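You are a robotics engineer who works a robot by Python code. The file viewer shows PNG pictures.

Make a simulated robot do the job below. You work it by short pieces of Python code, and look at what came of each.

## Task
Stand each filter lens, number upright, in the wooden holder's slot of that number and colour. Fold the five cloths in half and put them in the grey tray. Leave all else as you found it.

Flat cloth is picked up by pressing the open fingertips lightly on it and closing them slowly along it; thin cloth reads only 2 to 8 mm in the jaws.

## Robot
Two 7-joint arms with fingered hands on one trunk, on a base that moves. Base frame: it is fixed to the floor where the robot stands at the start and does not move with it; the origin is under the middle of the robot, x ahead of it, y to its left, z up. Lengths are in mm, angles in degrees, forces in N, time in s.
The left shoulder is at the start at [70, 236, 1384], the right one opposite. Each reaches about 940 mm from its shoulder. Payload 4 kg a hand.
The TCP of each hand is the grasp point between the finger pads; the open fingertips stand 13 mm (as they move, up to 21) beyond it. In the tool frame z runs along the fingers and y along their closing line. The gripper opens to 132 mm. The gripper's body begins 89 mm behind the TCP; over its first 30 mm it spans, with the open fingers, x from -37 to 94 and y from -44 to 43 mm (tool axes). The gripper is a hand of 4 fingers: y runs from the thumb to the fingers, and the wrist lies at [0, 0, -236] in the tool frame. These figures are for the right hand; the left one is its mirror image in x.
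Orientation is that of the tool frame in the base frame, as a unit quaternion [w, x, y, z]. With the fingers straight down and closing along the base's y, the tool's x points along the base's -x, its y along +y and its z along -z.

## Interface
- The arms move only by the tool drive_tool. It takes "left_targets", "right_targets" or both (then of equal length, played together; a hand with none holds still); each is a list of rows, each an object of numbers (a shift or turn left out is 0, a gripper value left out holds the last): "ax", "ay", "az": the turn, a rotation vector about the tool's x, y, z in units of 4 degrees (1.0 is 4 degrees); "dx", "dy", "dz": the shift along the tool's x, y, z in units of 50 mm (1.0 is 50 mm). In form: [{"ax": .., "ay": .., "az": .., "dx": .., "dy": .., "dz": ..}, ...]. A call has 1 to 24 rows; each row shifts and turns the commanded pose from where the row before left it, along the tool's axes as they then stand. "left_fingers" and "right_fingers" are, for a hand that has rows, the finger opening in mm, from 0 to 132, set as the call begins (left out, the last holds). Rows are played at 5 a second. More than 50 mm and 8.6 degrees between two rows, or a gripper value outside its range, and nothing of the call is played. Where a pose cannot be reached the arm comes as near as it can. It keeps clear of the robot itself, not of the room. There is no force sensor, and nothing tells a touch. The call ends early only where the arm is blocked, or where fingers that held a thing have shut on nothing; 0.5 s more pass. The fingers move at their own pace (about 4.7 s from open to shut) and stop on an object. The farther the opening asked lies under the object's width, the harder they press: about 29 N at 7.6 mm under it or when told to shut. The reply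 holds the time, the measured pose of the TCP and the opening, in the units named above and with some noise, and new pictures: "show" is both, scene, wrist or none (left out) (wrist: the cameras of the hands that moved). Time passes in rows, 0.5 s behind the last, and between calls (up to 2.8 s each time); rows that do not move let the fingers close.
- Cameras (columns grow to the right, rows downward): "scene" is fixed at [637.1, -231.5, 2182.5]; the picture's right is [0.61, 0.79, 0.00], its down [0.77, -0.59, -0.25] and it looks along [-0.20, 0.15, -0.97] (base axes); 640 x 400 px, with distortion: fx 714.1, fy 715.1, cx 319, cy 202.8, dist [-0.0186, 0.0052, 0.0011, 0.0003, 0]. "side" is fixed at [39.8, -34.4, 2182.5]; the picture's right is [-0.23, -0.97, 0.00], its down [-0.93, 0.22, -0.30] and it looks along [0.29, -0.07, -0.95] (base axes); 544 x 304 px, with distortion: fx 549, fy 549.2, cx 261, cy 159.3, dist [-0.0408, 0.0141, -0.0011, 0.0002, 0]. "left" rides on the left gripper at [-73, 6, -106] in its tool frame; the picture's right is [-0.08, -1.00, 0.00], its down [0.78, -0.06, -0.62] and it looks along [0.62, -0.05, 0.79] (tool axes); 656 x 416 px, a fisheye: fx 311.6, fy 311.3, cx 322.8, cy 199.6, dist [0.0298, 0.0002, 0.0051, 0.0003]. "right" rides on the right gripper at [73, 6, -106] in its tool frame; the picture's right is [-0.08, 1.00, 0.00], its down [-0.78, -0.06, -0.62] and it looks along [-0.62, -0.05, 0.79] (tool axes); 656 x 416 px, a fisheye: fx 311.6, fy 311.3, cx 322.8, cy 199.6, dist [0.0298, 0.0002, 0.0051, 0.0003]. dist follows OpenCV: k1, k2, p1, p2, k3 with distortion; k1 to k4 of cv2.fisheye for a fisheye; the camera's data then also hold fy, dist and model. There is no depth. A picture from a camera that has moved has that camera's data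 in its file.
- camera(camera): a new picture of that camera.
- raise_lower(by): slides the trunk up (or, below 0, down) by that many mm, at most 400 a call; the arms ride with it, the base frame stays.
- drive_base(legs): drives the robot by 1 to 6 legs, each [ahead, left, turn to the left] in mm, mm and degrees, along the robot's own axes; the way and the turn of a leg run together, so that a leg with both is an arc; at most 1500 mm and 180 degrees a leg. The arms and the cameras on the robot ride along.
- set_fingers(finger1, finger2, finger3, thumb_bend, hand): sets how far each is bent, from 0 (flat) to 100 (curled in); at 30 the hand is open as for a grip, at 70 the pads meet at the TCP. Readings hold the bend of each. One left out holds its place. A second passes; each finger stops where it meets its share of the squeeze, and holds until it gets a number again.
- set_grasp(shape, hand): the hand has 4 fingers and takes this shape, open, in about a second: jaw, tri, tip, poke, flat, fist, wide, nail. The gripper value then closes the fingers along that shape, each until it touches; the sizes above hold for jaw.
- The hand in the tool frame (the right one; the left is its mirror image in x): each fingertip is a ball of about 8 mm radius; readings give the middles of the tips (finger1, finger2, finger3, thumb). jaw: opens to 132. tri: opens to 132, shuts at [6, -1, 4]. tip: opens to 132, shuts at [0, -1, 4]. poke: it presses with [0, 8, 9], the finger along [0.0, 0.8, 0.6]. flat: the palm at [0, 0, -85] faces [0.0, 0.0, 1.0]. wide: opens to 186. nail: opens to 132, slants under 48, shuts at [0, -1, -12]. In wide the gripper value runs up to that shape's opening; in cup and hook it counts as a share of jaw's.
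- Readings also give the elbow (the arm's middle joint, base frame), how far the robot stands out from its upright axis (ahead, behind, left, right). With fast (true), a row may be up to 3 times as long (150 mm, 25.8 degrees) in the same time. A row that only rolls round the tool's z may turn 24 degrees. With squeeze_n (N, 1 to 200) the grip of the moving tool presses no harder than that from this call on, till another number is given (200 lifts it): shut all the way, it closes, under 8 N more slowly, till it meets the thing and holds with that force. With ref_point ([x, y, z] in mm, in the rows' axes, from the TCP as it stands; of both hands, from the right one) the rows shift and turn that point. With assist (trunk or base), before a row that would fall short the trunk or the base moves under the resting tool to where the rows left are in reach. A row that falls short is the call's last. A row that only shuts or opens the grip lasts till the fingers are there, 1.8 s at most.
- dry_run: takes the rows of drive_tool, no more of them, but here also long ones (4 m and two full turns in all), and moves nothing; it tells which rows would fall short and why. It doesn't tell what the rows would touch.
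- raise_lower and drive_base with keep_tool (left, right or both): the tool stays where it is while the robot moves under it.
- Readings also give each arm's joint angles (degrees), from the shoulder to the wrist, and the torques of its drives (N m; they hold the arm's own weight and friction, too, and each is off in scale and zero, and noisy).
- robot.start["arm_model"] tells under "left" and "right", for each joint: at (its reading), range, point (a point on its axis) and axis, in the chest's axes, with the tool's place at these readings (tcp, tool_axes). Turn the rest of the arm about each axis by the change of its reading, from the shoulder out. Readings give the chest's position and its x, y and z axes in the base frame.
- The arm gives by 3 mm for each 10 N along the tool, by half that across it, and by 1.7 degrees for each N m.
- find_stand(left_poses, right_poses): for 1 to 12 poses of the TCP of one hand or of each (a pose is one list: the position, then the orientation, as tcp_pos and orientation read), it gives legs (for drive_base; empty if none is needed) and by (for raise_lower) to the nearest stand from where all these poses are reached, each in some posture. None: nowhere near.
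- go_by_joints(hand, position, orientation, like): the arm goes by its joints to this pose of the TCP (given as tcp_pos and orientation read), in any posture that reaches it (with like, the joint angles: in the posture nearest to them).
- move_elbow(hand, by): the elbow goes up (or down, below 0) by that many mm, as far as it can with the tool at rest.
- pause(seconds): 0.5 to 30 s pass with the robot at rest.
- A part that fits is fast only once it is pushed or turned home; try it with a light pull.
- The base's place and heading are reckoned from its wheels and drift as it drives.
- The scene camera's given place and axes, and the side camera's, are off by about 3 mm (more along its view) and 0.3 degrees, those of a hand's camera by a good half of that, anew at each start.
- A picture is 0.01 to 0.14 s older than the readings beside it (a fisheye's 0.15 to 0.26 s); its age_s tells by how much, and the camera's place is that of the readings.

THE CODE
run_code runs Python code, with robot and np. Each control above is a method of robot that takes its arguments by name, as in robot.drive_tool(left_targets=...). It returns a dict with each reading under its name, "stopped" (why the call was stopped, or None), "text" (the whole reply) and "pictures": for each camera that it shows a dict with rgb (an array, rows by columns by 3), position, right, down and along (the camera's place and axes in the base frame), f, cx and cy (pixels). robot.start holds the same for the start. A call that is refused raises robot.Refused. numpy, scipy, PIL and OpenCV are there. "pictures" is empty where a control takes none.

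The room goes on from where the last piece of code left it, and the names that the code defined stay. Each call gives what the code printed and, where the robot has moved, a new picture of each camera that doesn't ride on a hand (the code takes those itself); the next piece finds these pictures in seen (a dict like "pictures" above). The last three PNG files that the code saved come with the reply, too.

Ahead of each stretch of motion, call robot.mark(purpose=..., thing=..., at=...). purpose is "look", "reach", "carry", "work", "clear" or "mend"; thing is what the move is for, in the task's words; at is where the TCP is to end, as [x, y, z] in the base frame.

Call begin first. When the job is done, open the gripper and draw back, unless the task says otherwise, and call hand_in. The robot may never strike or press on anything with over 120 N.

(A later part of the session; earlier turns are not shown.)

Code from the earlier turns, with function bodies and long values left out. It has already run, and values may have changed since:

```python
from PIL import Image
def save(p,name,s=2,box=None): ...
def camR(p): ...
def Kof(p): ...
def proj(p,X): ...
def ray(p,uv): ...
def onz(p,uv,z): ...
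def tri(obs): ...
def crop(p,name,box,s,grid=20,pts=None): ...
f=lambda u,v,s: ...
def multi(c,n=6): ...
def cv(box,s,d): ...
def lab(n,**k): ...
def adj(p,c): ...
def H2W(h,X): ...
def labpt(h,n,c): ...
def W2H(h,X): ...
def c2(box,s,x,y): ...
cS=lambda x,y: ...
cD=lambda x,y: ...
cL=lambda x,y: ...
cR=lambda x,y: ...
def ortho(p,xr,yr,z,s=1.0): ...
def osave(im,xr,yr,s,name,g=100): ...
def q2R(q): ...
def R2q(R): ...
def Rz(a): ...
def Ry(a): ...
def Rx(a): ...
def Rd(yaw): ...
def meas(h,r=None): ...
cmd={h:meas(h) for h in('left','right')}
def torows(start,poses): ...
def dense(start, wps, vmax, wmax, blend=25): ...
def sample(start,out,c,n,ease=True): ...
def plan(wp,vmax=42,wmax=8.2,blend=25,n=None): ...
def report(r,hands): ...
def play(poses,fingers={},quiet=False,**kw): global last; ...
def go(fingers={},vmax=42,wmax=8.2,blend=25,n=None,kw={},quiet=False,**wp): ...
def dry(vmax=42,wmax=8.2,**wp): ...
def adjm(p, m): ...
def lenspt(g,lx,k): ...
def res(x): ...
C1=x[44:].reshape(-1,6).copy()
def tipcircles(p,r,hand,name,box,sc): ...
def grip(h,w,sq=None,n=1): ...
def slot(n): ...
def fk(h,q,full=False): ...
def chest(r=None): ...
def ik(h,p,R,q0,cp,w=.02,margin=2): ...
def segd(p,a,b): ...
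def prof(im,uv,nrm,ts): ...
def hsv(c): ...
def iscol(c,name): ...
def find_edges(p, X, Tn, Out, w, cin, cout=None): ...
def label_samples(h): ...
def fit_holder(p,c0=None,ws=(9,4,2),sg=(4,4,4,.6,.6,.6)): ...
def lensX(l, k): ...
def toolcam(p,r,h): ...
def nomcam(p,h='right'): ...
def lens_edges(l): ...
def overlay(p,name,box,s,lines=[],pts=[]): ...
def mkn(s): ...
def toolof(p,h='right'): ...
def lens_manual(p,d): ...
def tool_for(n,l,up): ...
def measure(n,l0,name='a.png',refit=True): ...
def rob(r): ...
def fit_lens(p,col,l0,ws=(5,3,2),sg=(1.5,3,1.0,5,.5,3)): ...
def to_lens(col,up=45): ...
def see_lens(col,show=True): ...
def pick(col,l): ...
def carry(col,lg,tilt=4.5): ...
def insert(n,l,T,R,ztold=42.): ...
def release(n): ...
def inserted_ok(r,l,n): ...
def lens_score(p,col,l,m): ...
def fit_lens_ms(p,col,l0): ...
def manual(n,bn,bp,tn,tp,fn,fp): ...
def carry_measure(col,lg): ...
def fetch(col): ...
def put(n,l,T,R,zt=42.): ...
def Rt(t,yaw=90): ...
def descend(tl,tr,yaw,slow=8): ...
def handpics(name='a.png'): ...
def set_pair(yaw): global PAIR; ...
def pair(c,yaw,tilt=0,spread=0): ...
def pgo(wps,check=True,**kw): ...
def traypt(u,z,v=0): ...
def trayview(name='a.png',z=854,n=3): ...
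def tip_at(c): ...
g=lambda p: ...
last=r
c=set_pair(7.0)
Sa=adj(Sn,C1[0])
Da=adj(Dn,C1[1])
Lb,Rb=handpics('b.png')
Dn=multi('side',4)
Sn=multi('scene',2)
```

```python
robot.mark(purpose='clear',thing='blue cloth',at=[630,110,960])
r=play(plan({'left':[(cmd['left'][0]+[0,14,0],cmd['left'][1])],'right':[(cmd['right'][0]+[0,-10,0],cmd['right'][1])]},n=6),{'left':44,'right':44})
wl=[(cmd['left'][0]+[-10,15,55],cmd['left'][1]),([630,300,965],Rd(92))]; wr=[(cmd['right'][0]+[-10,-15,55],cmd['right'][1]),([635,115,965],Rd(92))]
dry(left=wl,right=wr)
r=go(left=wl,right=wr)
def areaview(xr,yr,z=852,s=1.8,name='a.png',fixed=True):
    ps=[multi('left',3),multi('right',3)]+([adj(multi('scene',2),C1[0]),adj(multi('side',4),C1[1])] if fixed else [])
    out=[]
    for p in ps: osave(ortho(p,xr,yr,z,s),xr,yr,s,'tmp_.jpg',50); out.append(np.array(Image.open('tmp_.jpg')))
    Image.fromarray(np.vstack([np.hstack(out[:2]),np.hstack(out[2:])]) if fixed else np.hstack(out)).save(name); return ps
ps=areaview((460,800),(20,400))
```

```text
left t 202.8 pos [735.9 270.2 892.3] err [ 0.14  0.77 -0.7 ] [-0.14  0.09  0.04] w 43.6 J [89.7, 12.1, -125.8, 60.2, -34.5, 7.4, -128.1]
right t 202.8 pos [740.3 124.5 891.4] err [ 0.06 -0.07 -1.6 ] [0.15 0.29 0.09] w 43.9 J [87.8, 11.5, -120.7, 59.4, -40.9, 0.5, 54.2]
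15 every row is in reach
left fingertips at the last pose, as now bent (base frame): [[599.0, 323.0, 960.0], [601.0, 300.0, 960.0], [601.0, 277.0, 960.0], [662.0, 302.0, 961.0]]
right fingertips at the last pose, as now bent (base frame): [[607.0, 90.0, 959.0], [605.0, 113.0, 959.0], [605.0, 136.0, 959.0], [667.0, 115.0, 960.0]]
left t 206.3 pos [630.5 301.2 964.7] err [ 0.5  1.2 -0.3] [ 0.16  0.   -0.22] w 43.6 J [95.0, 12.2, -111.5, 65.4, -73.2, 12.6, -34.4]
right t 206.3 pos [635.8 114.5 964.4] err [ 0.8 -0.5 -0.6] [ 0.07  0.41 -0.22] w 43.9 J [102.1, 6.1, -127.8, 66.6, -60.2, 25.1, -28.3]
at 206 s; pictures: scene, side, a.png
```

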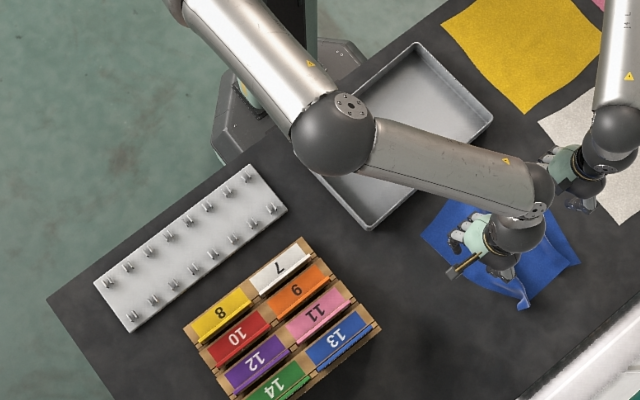

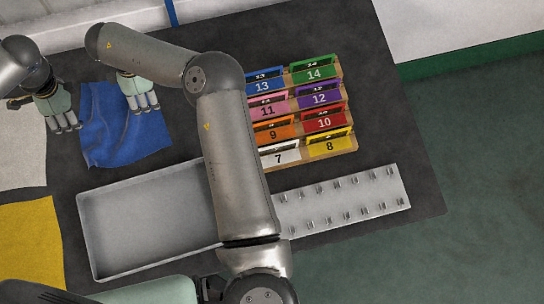

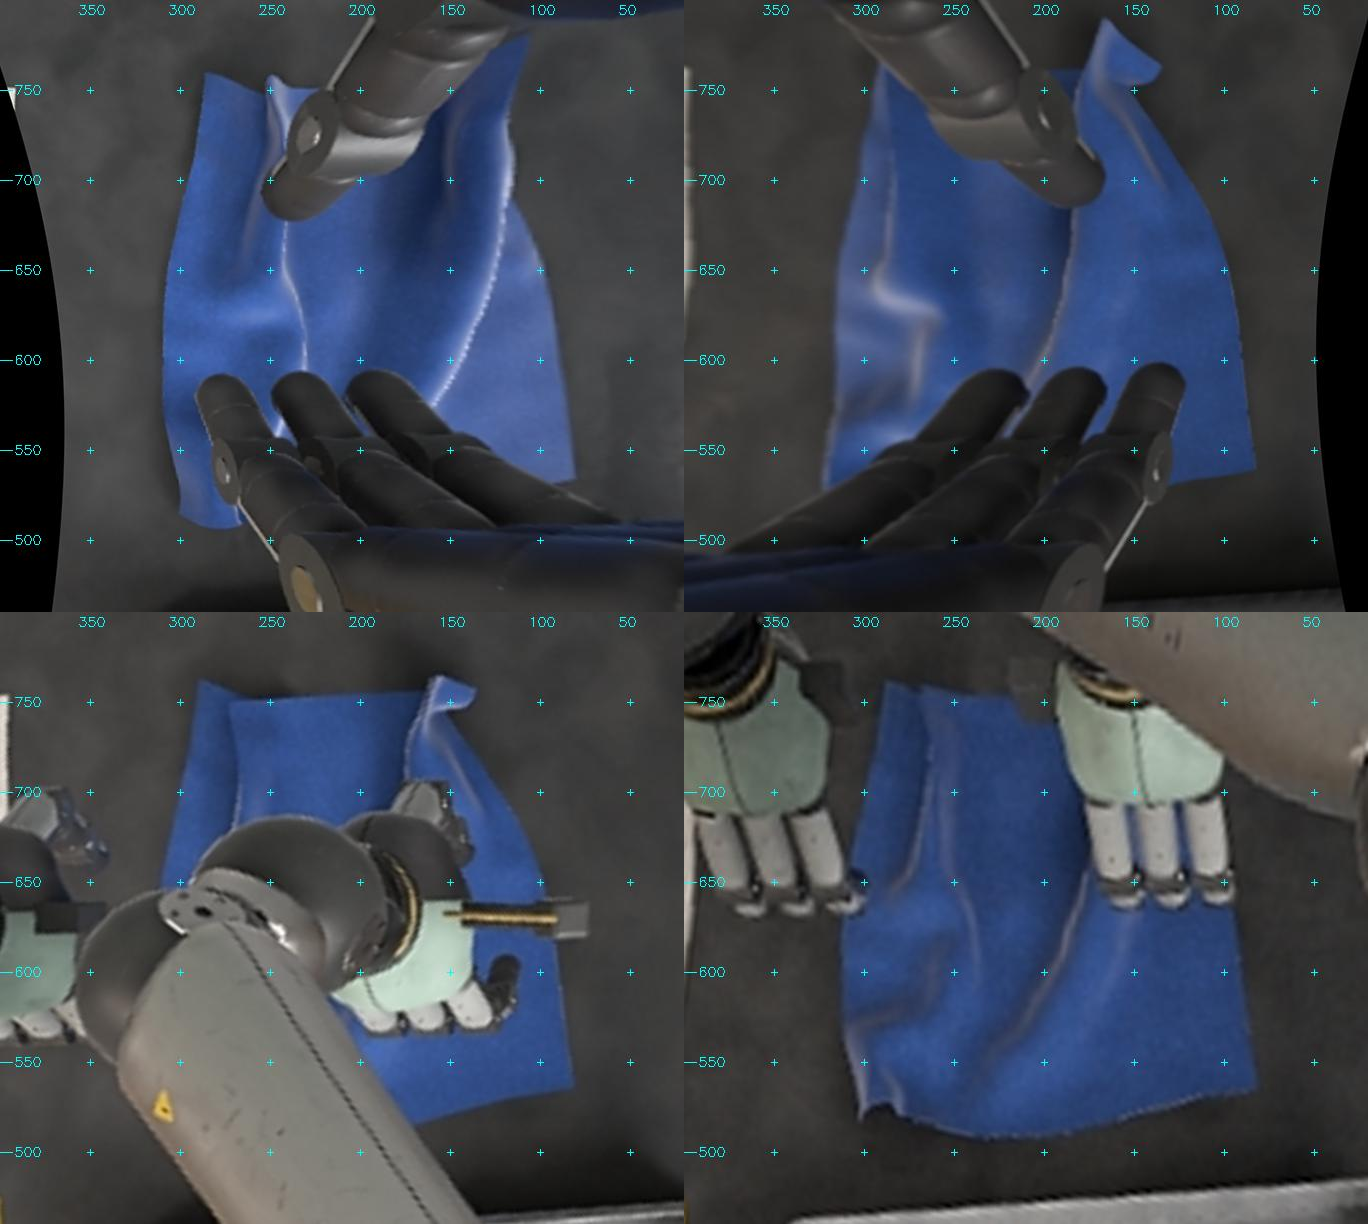

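```python
def two_pt(h,th,f3,z):
    a=np.array([0,-76.]); b=np.array([23. if h=='left' else -23.,74.])
    R0_=Rd(0)[:2,:2]; d0=R0_@(a-b); d=np.array(th,float)-np.array(f3,float)
    yaw=np.degrees(np.arctan2(d[1],d[0])-np.arctan2(d0[1],d0[0])); R=Rd(yaw)
    c=(np.array(th)+np.array(f3))/2-R[:2,:2]@((a+b)/2); return np.r_[c,z],Rz(yaw-90)@Ry(.5)@Rd(90)
A={'left':two_pt('left',(709,282),(559,295),865.2),'right':two_pt('right',(710,133),(562,102),864.2)}
B={'left':two_pt('left',(709,318),(558,317),865.2),'right':two_pt('right',(713,91),(562,96),864.2)}
print(A,B)
robot.mark(purpose='mend',thing='blue cloth (smooth flat)',at=list(A['right'][0]))
ps=plan({h:[(A[h][0]+[0,0,30],A[h][1]),(A[h][0]+[0,0,8],A[h][1])] for h in cmd},n=16)
for h in cmd: ps[h]+=[(A[h][0]+[0,0,z],A[h][1]) for z in(4,1.5,0)]
d=robot.dry_run(**{h+'_targets':torows(cmd[h],p+[B[h]]) for h,p in ps.items()}); print(d['text'])
r=play(ps,{'left':132,'right':132})
for h in cmd: print(h,last[h+'_joint torques'],last[h+'_fingertips'])
Lb,Rb=handpics('b.png')
```

```text
{'left': (array([635.75, 299.91, 865.2 ]), array([[-0.24, -0.97, -0.01],
       [-0.97,  0.24,  0.  ],
       [ 0.  ,  0.01, -1.  ]])), 'right': (array([639.1 , 106.38, 864.2 ]), array([[ 0.35, -0.94, -0.01],
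       [-0.94, -0.35, -0.  ],
       [ 0.  ,  0.01, -1.  ]]))} {'left': (array([634.18, 329.02, 865.2 ]), array([[-0.15, -0.99, -0.01],
       [-0.99,  0.15,  0.  ],
       [ 0.  ,  0.01, -1.  ]])), 'right': (array([637.87,  81.96, 864.2 ]), array([[ 0.12, -0.99, -0.01],
       [-0.99, -0.12, -0.  ],
       [ 0.  ,  0.01, -1.  ]]))}
every row is in reach
left fingertips at the last pose, as now bent (base frame): [[608.0, 357.0, 860.0], [605.0, 334.0, 860.0], [601.0, 312.0, 860.0], [666.0, 325.0, 861.0]]
right fingertips at the last pose, as now bent (base frame): [[612.0, 55.0, 858.0], [608.0, 78.0, 858.0], [606.0, 101.0, 858.0], [670.0, 85.0, 859.0]]
left t 210.6 pos [636.3 300.5 867.7] err [0.55 0.59 2.5 ] [-0.21 -0.56  0.02] w 131.8 J [86.6, 6.9, -118.9, 54.6, -63.4, 13.4, -52.2]
right t 210.6 pos [639.5 106.3 865.1] err [ 0.4  -0.08  0.9 ] [ 0.08 -0.4   0.07] w 131.4 J [89.2, 3.8, -127.3, 54.8, -57.6, 19.7, -53.2]
left [24.44, 2.95, 3.06, -2.33, 0.19, 0.0, 0.2] [[-23.1, 74.4, 5.1], [0.2, 74.4, 4.9], [23.4, 74.3, 4.8], [-0.2, -76.1, 4.5]]
right [21.04, -0.44, 4.54, -2.59, 0.14, -0.1, 0.13] [[22.9, 74.2, 5.4], [-0.9, 74.2, 4.8], [-22.9, 74.1, 5.3], [-0.5, -76.3, 4.3]]
at 211 s; pictures: scene, side, b.png
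```

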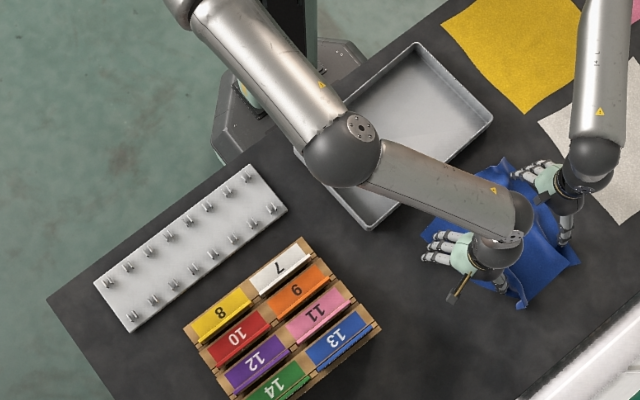

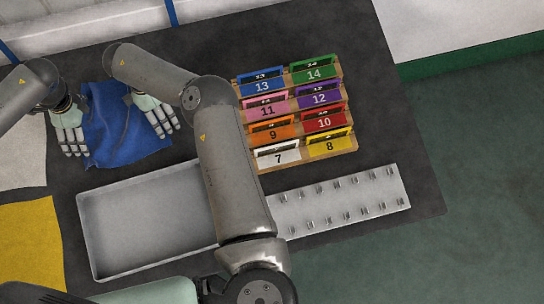

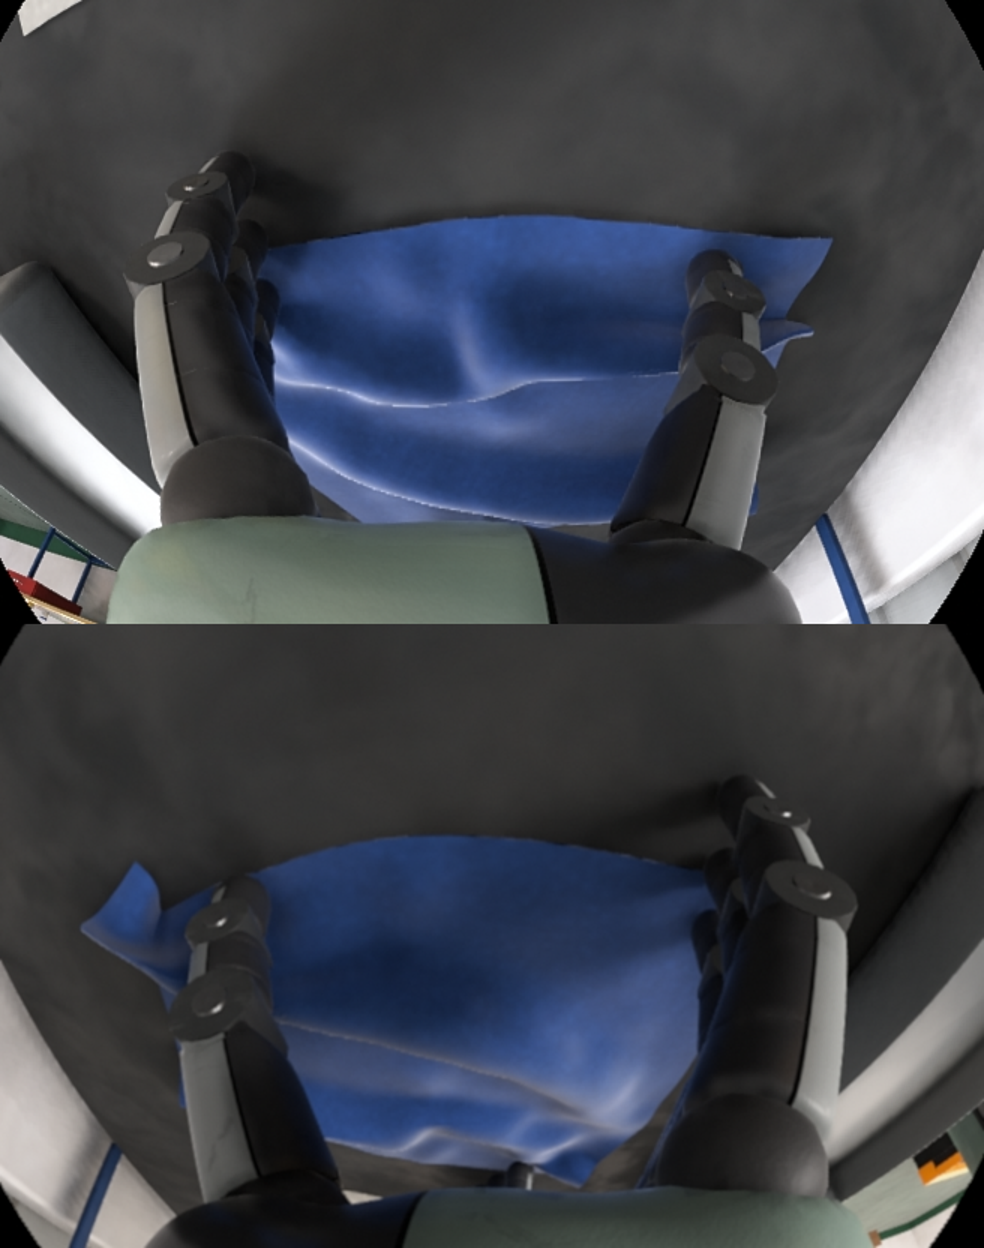

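```python
robot.mark(purpose='mend',thing='blue cloth (smooth flat)',at=list(B['right'][0]))
dz={'left':0,'right':-1.0}
W={h:[(A[h][0]+[0,0,dz[h]],Ry(-.7)@A[h][1]),(B[h][0]+[0,0,dz[h]],Ry(-.7)@B[h][1])] for h in cmd}
ps=plan({h:W[h][1:] for h in cmd},vmax=5,wmax=2.5)
for h in cmd: ps[h]=[W[h][0]]+[(np.r_[p[:2],W[h][1][0][2]],R) for p,R in ps[h]]
r=play(ps)
for h in cmd: print(h,last[h+'_joint torques'])
Lb,Rb=handpics('b.png')
ps=areaview((460,800),(20,400))
```

```text
left t 212.8 pos [634.3 328.2 866.5] err [ 0.12 -0.82  1.3 ] [-0.06  0.37 -0.17] w 131.8 J [86.6, 11.1, -117.7, 57.6, -63.8, 11.7, -48.8]
right t 212.8 pos [638.5  83.2 864.2] err [0.63 1.24 1.  ] [0.22 0.21 0.07] w 130.7 J [88.4, 8.2, -123.5, 57.1, -59.7, 16.2, -42.7]
left [25.56, 4.04, 2.21, -3.9, -0.54, -0.47, 0.01]
right [21.59, 1.11, 4.01, -1.9, -0.39, -0.65, 0.07]
at 213 s; pictures: scene, side, b.png, a.png
```

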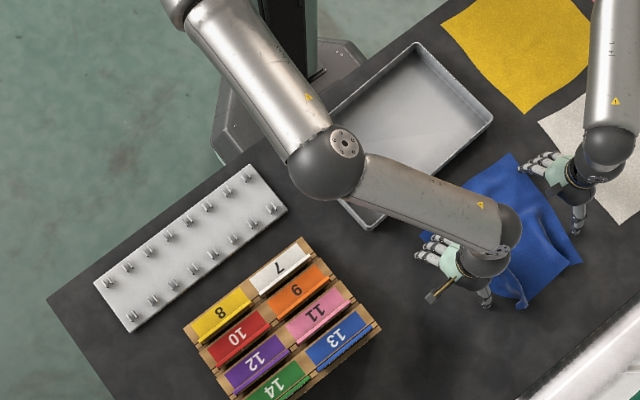

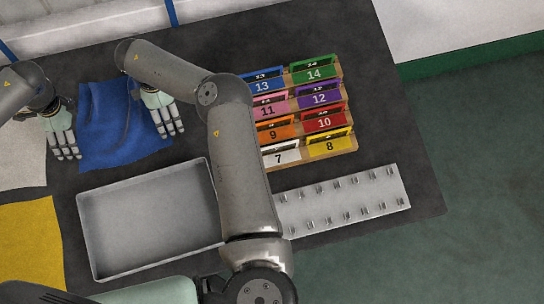

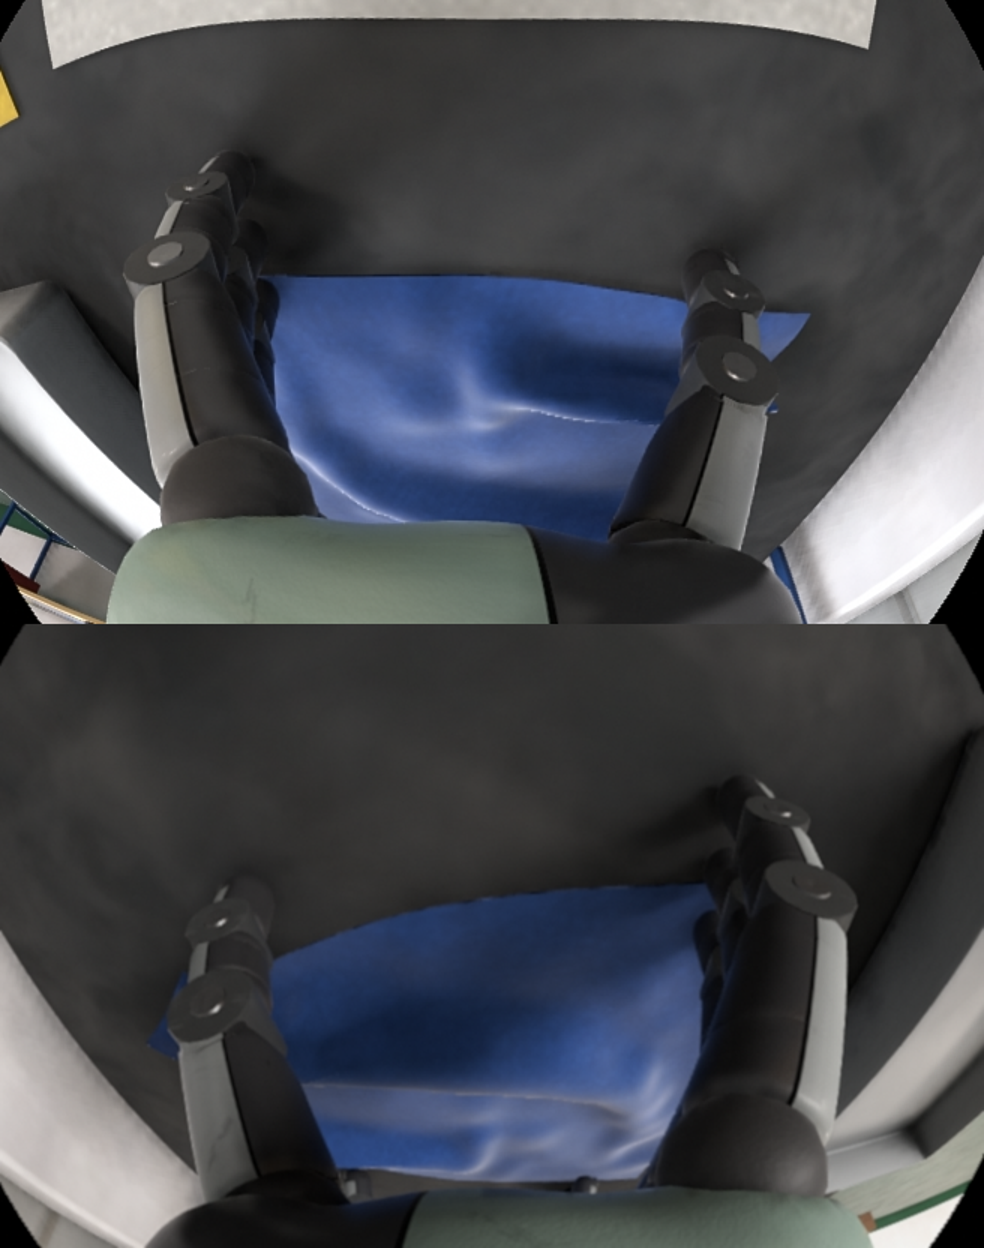

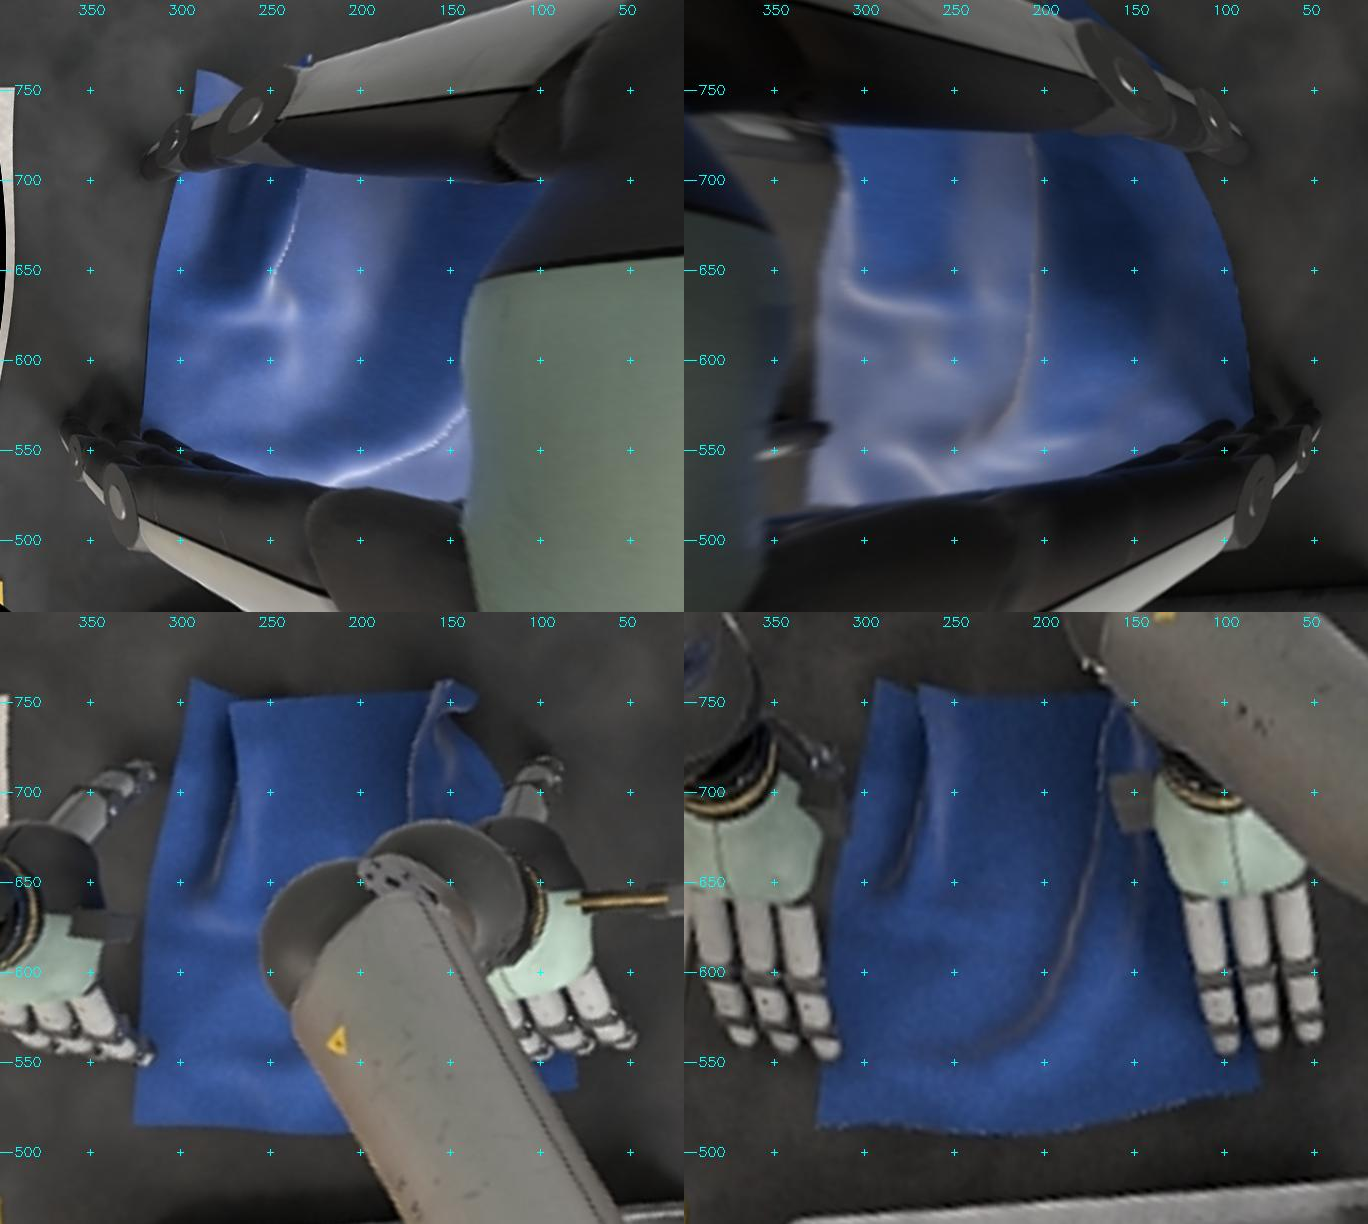

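```python
import inspect
ps=areaview((470,830),(20,390),852,1.7,'a.png')
Lb,Rb=handpics('b.png')
Image.fromarray(multi('scene',3)['rgb']).resize((1280,800),Image.BICUBIC).save('c.png')
print(last['text'])
```

```text
time_s: 212.8
left_tcp_pos: [634.3, 328.2, 866.5]
left_orientation: [-0.001, -0.653, 0.758, 0.001]
left_gripper_width: 131.8
left_shape: jaw
left_bend: [30.0, 30.0, 30.0, 30.0]
left_fingertips: [[-23.1, 74.4, 5.1], [0.2, 74.4, 4.9], [23.4, 74.3, 4.8], [-0.2, -74.9, 4.1]]
left_joint angles: [86.6, 11.1, -117.7, 57.6, -63.8, 11.7, -48.8]
left_joint torques: [25.56, 4.04, 2.21, -3.9, -0.54, -0.47, 0.01]
left_elbow: [411.9, 473.0, 1297.0]
right_tcp_pos: [638.5, 83.2, 864.2]
right_orientation: [-0.001, 0.748, -0.663, -0.001]
right_gripper_width: 130.7
right_shape: jaw
right_bend: [30.0, 30.0, 30.0, 30.0]
right_fingertips: [[22.9, 74.2, 5.4], [-0.9, 74.2, 4.8], [-22.5, 75.0, 4.6], [0.1, -75.2, 3.7]]
right_joint angles: [88.4, 8.2, -123.5, 57.1, -59.7, 16.2, -42.7]
right_joint torques: [21.59, 1.11, 4.01, -1.9, -0.39, -0.65, 0.07]
right_elbow: [418.0, -61.0, 1305.0]
left joints allow a turn about the tool's z of: [140.0, -240.0]
right joints allow a turn about the tool's z of: [240.0, -140.0]
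trunk travel left (down, up): [-814.0, 126.0]
robot x, y, heading: [0.3, 195.5, 0.2]
stands out: [720.0, 290.0, 360.0, 340.0]
chest position: [4.6, 195.2, 1331.5]
chest axes: [[1.0, 0.0064, -0.0039], [-0.0064, 1.0, 0.0], [0.0039, 0.0, 1.0]]
at 213 s; pictures: a.png, b.png, c.png
```

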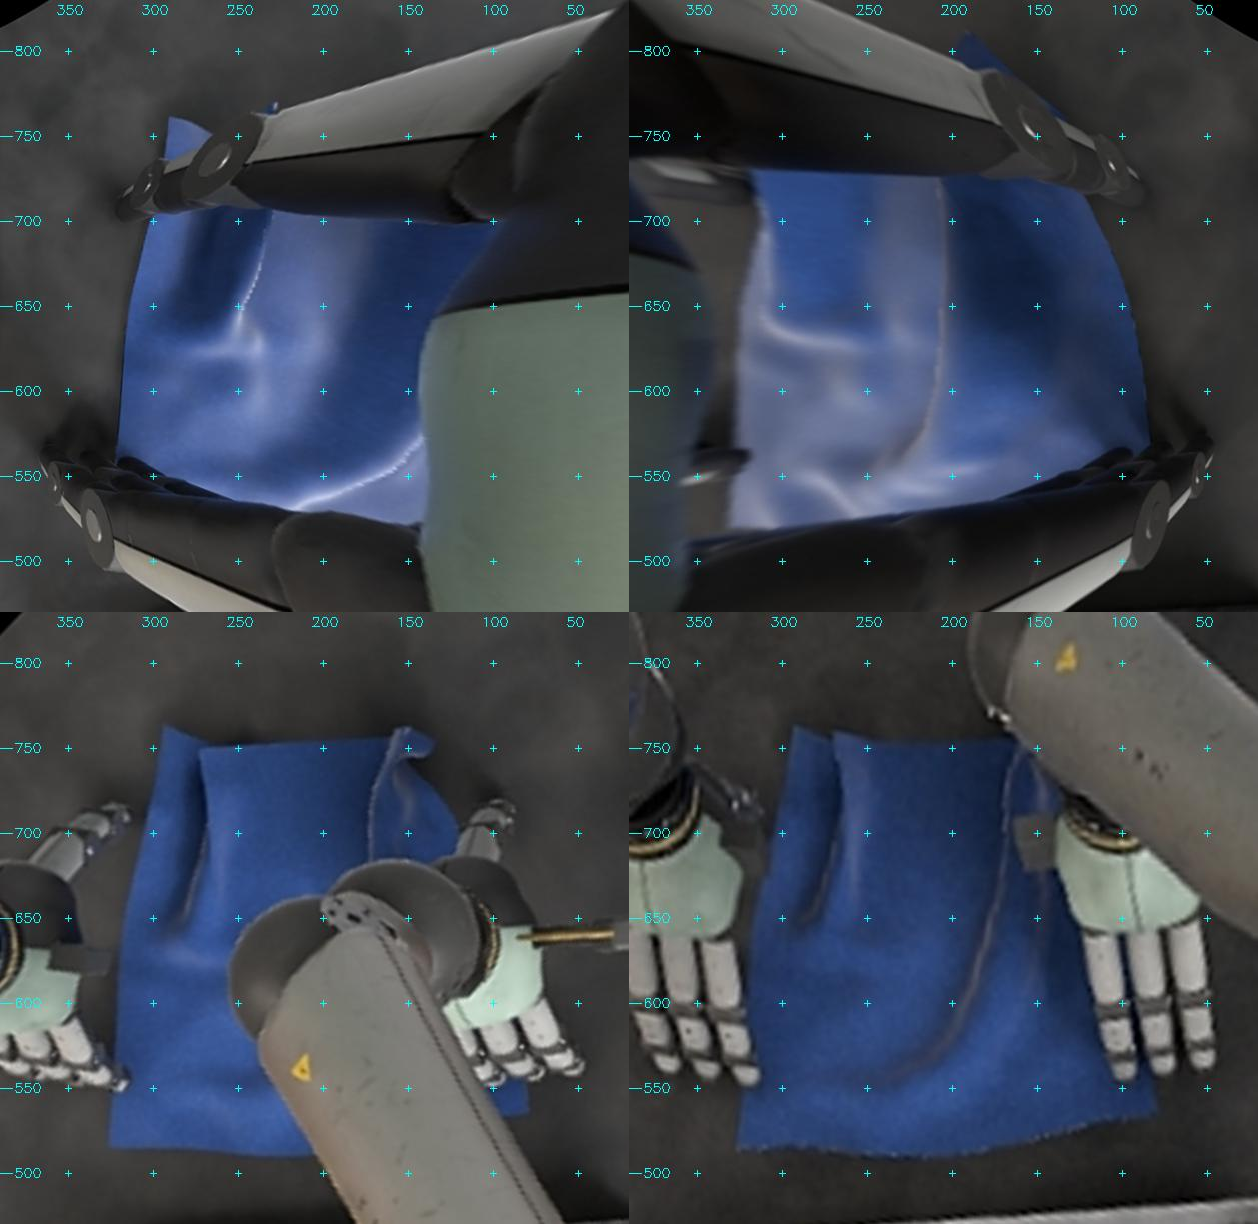

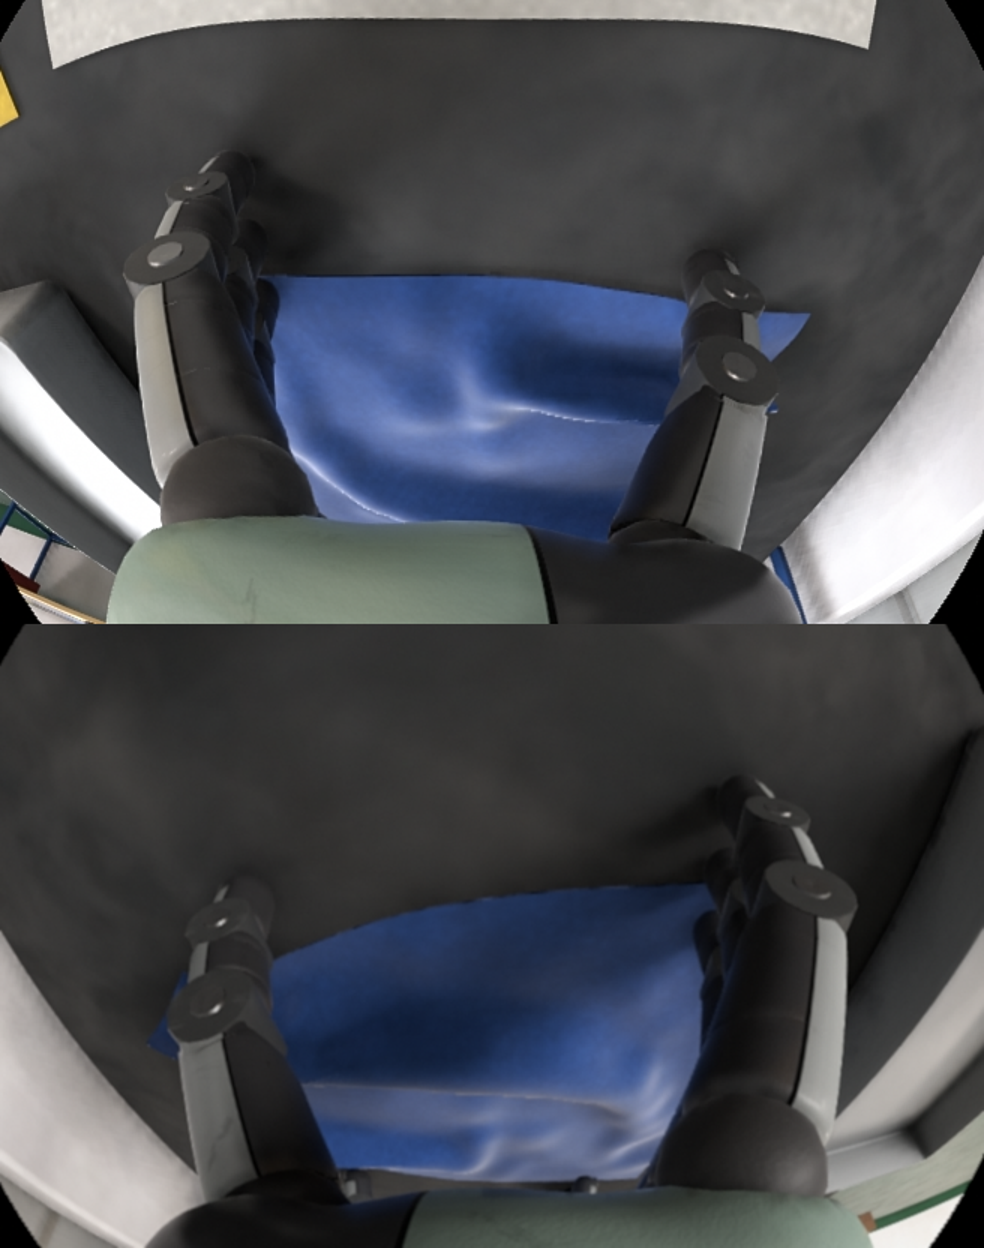

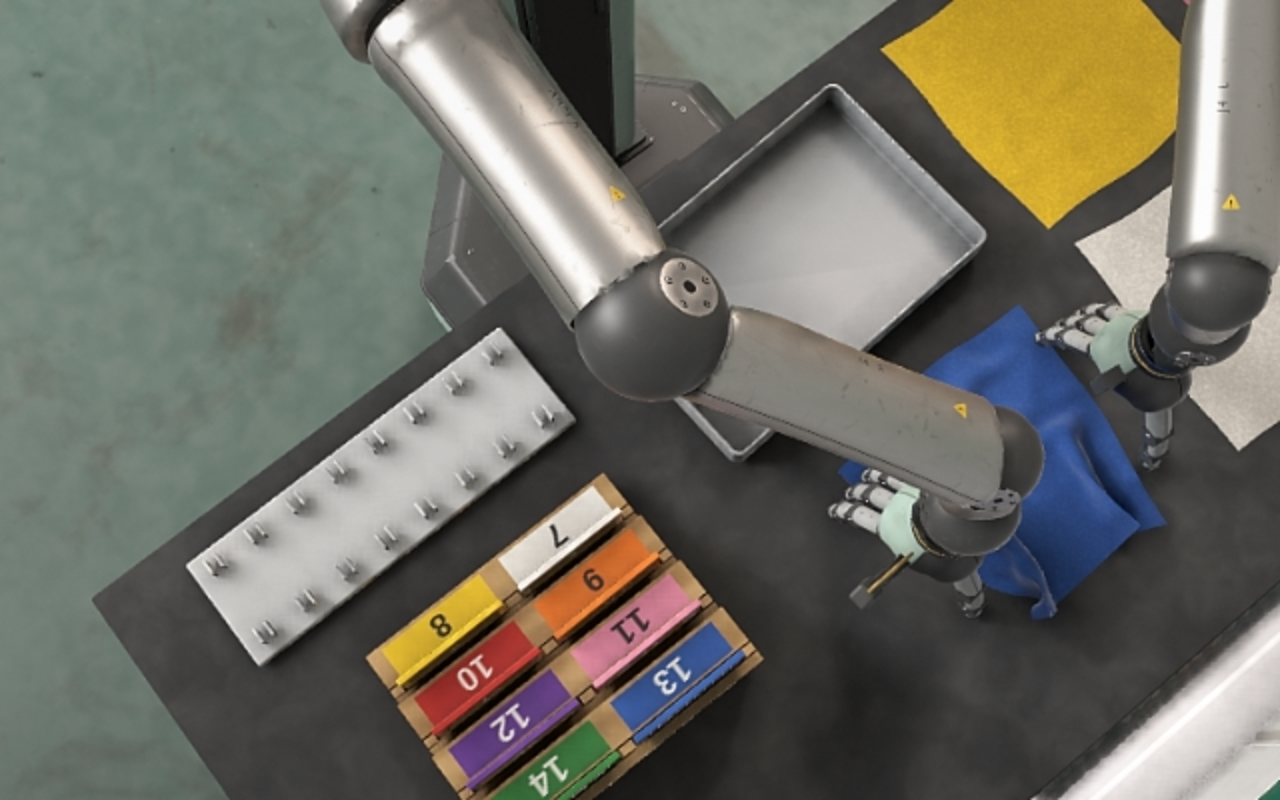

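```python
def thumb_pose(h,xy,ztip,yaw,tilt):
    R=Ry(tilt)@Rd(90+yaw); t=np.array([0,-75.5,4.1]); return np.r_[xy,ztip]-R@t,R
PL,RL=thumb_pose('left',(733,288),862.6-3,-9,7); PR,RR=thumb_pose('right',(708,127),860.9-3,7,7)
print(PL,PR,RL,RR)
robot.mark(purpose='mend',thing='blue cloth',at=[float(v) for v in PL])
up=np.array([0,0,1.])
ps=plan({'left':[(cmd['left'][0]+up*22,cmd['left'][1]),(PL+up*26,RL),(PL+up*8,RL)],'right':[(cmd['right'][0]+up*24,cmd['right'][1]),(PR+up*30,RR),(PR+up*8,RR)]},vmax=25,blend=12)
for h,P,R in(('left',PL,RL),('right',PR,RR)): ps[h]+=[(P+up*z,R) for z in(4.5,1.8,0)]
d=robot.dry_run(**{h+'_targets':torows(cmd[h],p) for h,p in ps.items()}); print(d['text'])
if 'every row is in reach' in d['text']:
    r=play(ps)
    print(r['left_fingertips'],r['right_fingertips'])
    ps_=areaview((470,830),(20,390),852,1.7,'a.png')
```

```text
[659.49 299.81 872.76] [634.12 117.8  871.1 ] [[-0.16 -0.98 -0.12]
 [-0.99  0.16  0.  ]
 [ 0.02  0.12 -0.99]] [[ 0.12 -0.99 -0.12]
 [-0.99 -0.12  0.  ]
 [-0.01  0.12 -0.99]]
every row is in reach
left fingertips at the last pose, as now bent (base frame): [[590.0, 335.0, 876.0], [586.0, 313.0, 876.0], [583.0, 290.0, 877.0], [732.0, 289.0, 860.0]]
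right fingertips at the last pose, as now bent (base frame): [[564.0, 85.0, 874.0], [561.0, 108.0, 874.0], [557.0, 131.0, 875.0], [708.0, 126.0, 857.0]]
left t 215.0 pos [661.5 299.8 873.8] err [ 2.01 -0.01  1.04] [ 0.09 -0.58 -0.19] w 131.4 J [83.7, -9.6, -144.8, 25.8, -58.4, 47.3, -50.0]
right t 215.0 pos [636.4 118.3 872.9] err [2.28 0.5  1.8 ] [ 0.08 -0.5  -0.19] w 131.4 J [85.6, -4.2, -128.9, 37.6, -65.1, 31.3, -48.2]
[[-23.1, 74.4, 5.1], [0.2, 74.4, 4.9], [23.4, 74.3, 4.8], [-0.1, -75.8, 3.0]] [[22.9, 74.2, 5.4], [-0.9, 74.2, 4.8], [-23.2, 73.9, 5.5], [0.1, -75.2, 3.7]]
at 215 s; pictures: scene, side, a.png
```

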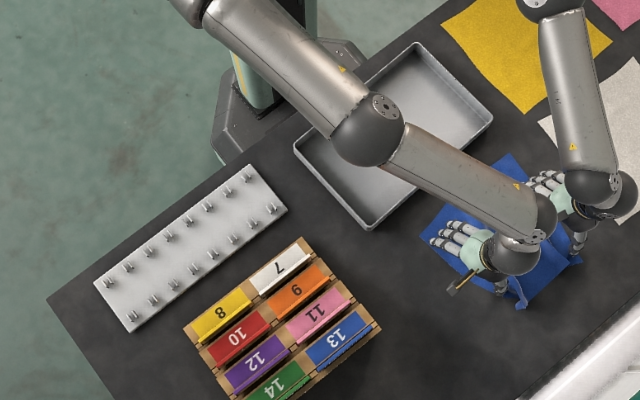

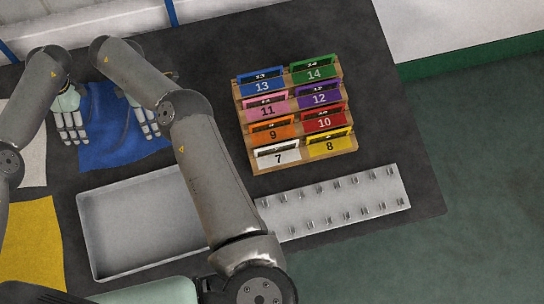

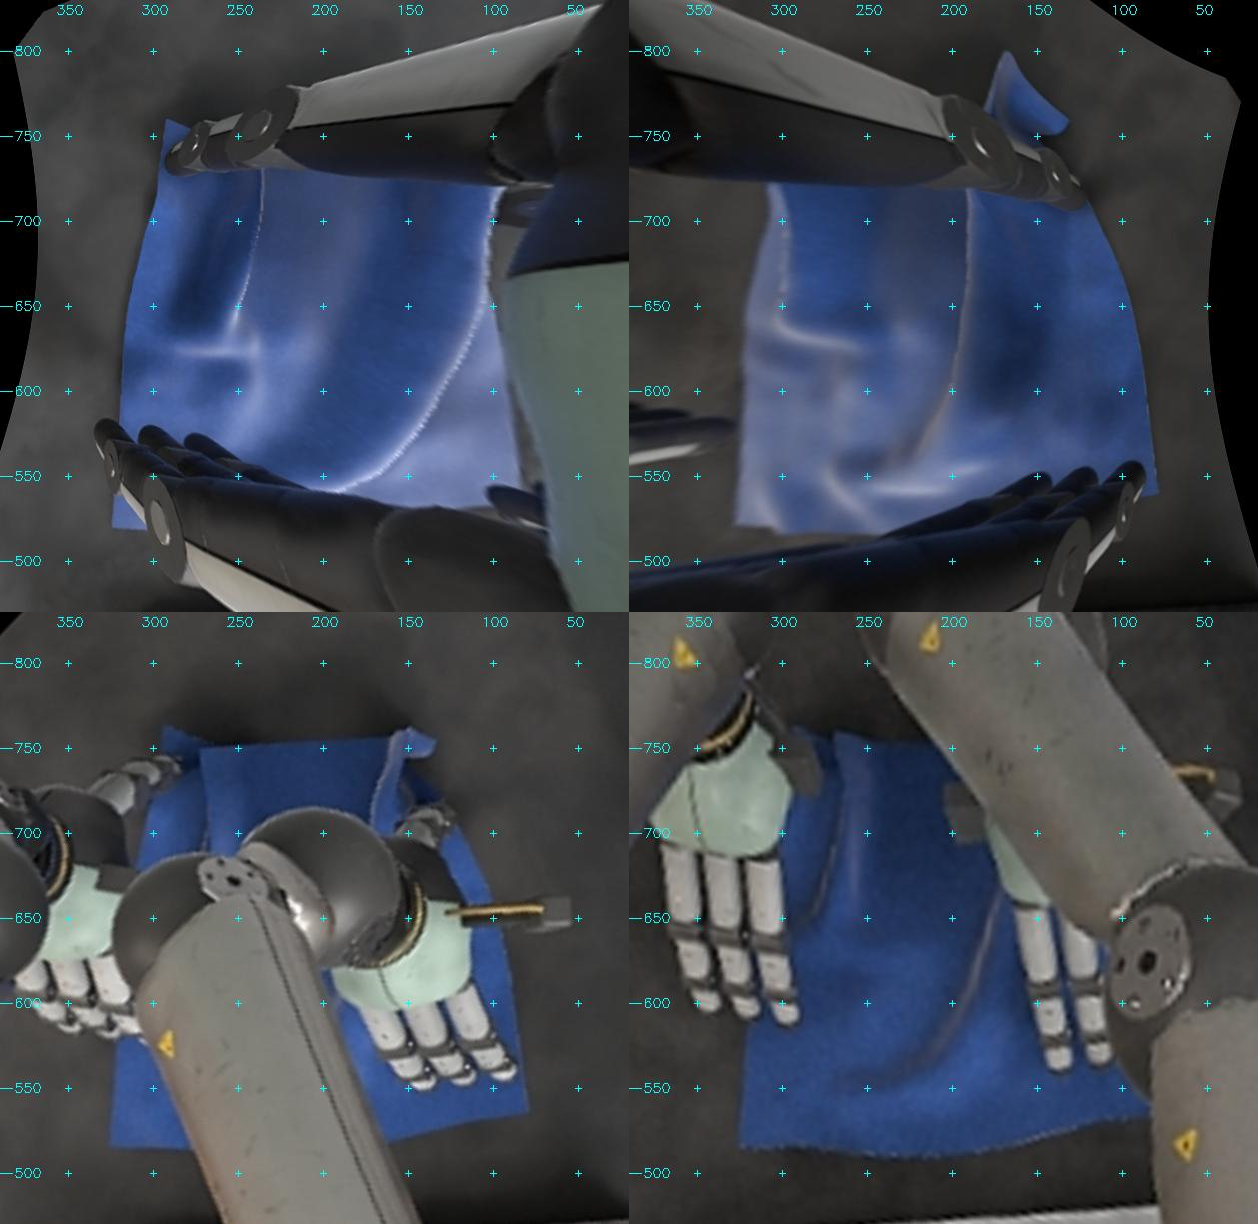

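```python
robot.mark(purpose='mend',thing='blue cloth',at=[float(v) for v in PL+[3,39,0]])
r=go(left=[(PL+[3,39,0],RL)],right=[(PR+[5,-29,0],RR)],vmax=8)
print(r['left_fingertips'],r['right_fingertips'])
ps_=areaview((470,830),(20,390),852,1.7,'a.png')
```

```text
left t 216.9 pos [666.5 337.6 873.6] err [ 4.01 -1.21  0.84] [-0.19 -0.64 -0.66] w 131.0 J [84.0, -5.2, -140.8, 26.7, -61.1, 43.9, -56.4]
right t 216.9 pos [641.8  90.7 871.6] err [2.68 1.9  0.5 ] [ 0.25 -0.32  0.21] w 131.4 J [86.1, -1.1, -129.2, 39.1, -64.5, 31.5, -50.3]
[[-23.1, 74.4, 5.1], [0.2, 74.4, 4.9], [23.4, 74.3, 4.8], [-0.1, -75.8, 3.0]] [[22.9, 74.2, 5.4], [-0.9, 74.2, 4.8], [-23.2, 73.9, 5.5], [0.0, -77.0, 3.9]]
at 217 s; pictures: scene, side, a.png
```

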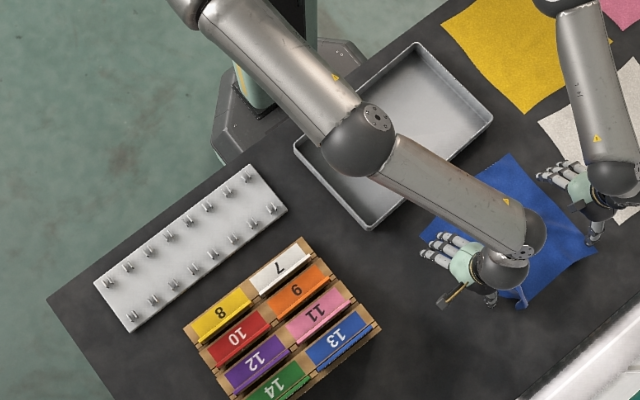

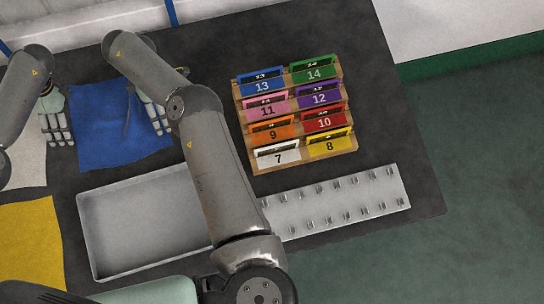

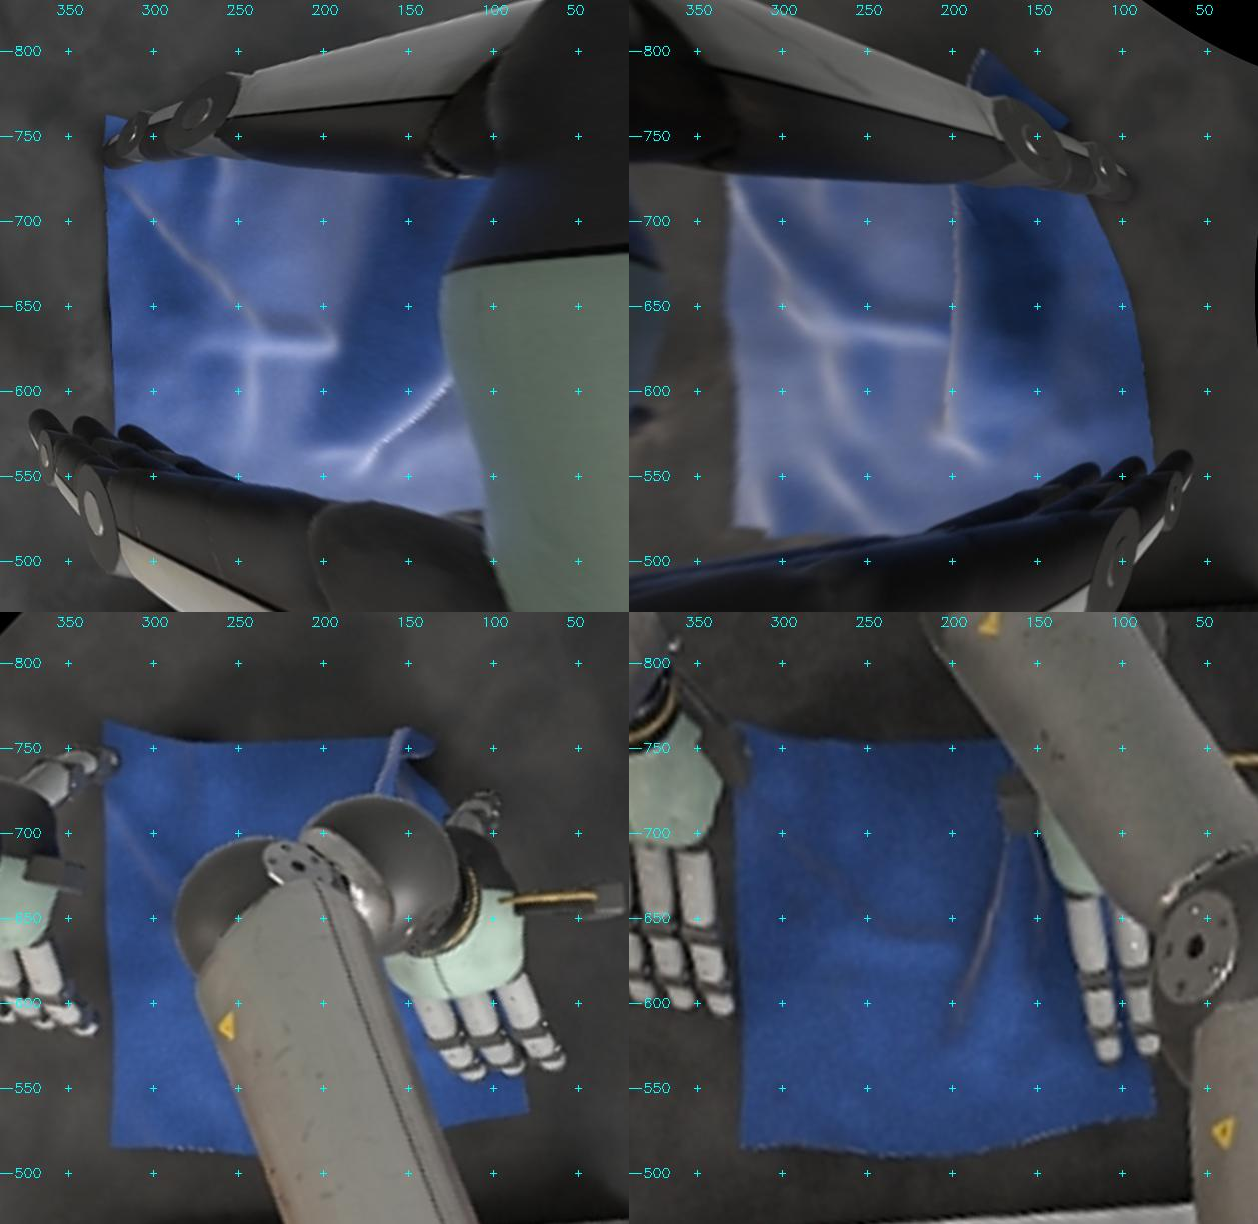

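```python
PR,RR=thumb_pose('right',(697,136),860.9-3.5,7,7)
robot.mark(purpose='mend',thing='blue cloth',at=[float(v) for v in PR+[7,-36,0]])
ps=plan({'right':[(cmd['right'][0]+up*26,RR),(PR+up*30,RR),(PR+up*8,RR)]},vmax=25,blend=12)
ps['right']+=[(PR+up*z,RR) for z in(4.5,1.8,0,0)]
ps['right']+=[(PR+np.array([7,-36,0])*s,RR) for s in (.08,.22,.38,.55,.72,.86,.96,1)]
r=play(ps)
print(r['right_fingertips'])
ps_=areaview((470,830),(20,390),852,1.7,'a.png')
```

```text
right t 220.8 pos [632.9  94.4 872.1] err [2.78 3.6  1.5 ] [ 0.54 -0.71  0.52] w 131.4 J [87.0, 1.6, -126.1, 45.0, -64.5, 27.2, -48.5]
[[22.9, 74.2, 5.4], [-0.9, 74.2, 4.8], [-23.2, 73.9, 5.5], [0.4, -77.5, 3.3]]
at 221 s; pictures: scene, side, a.png
```

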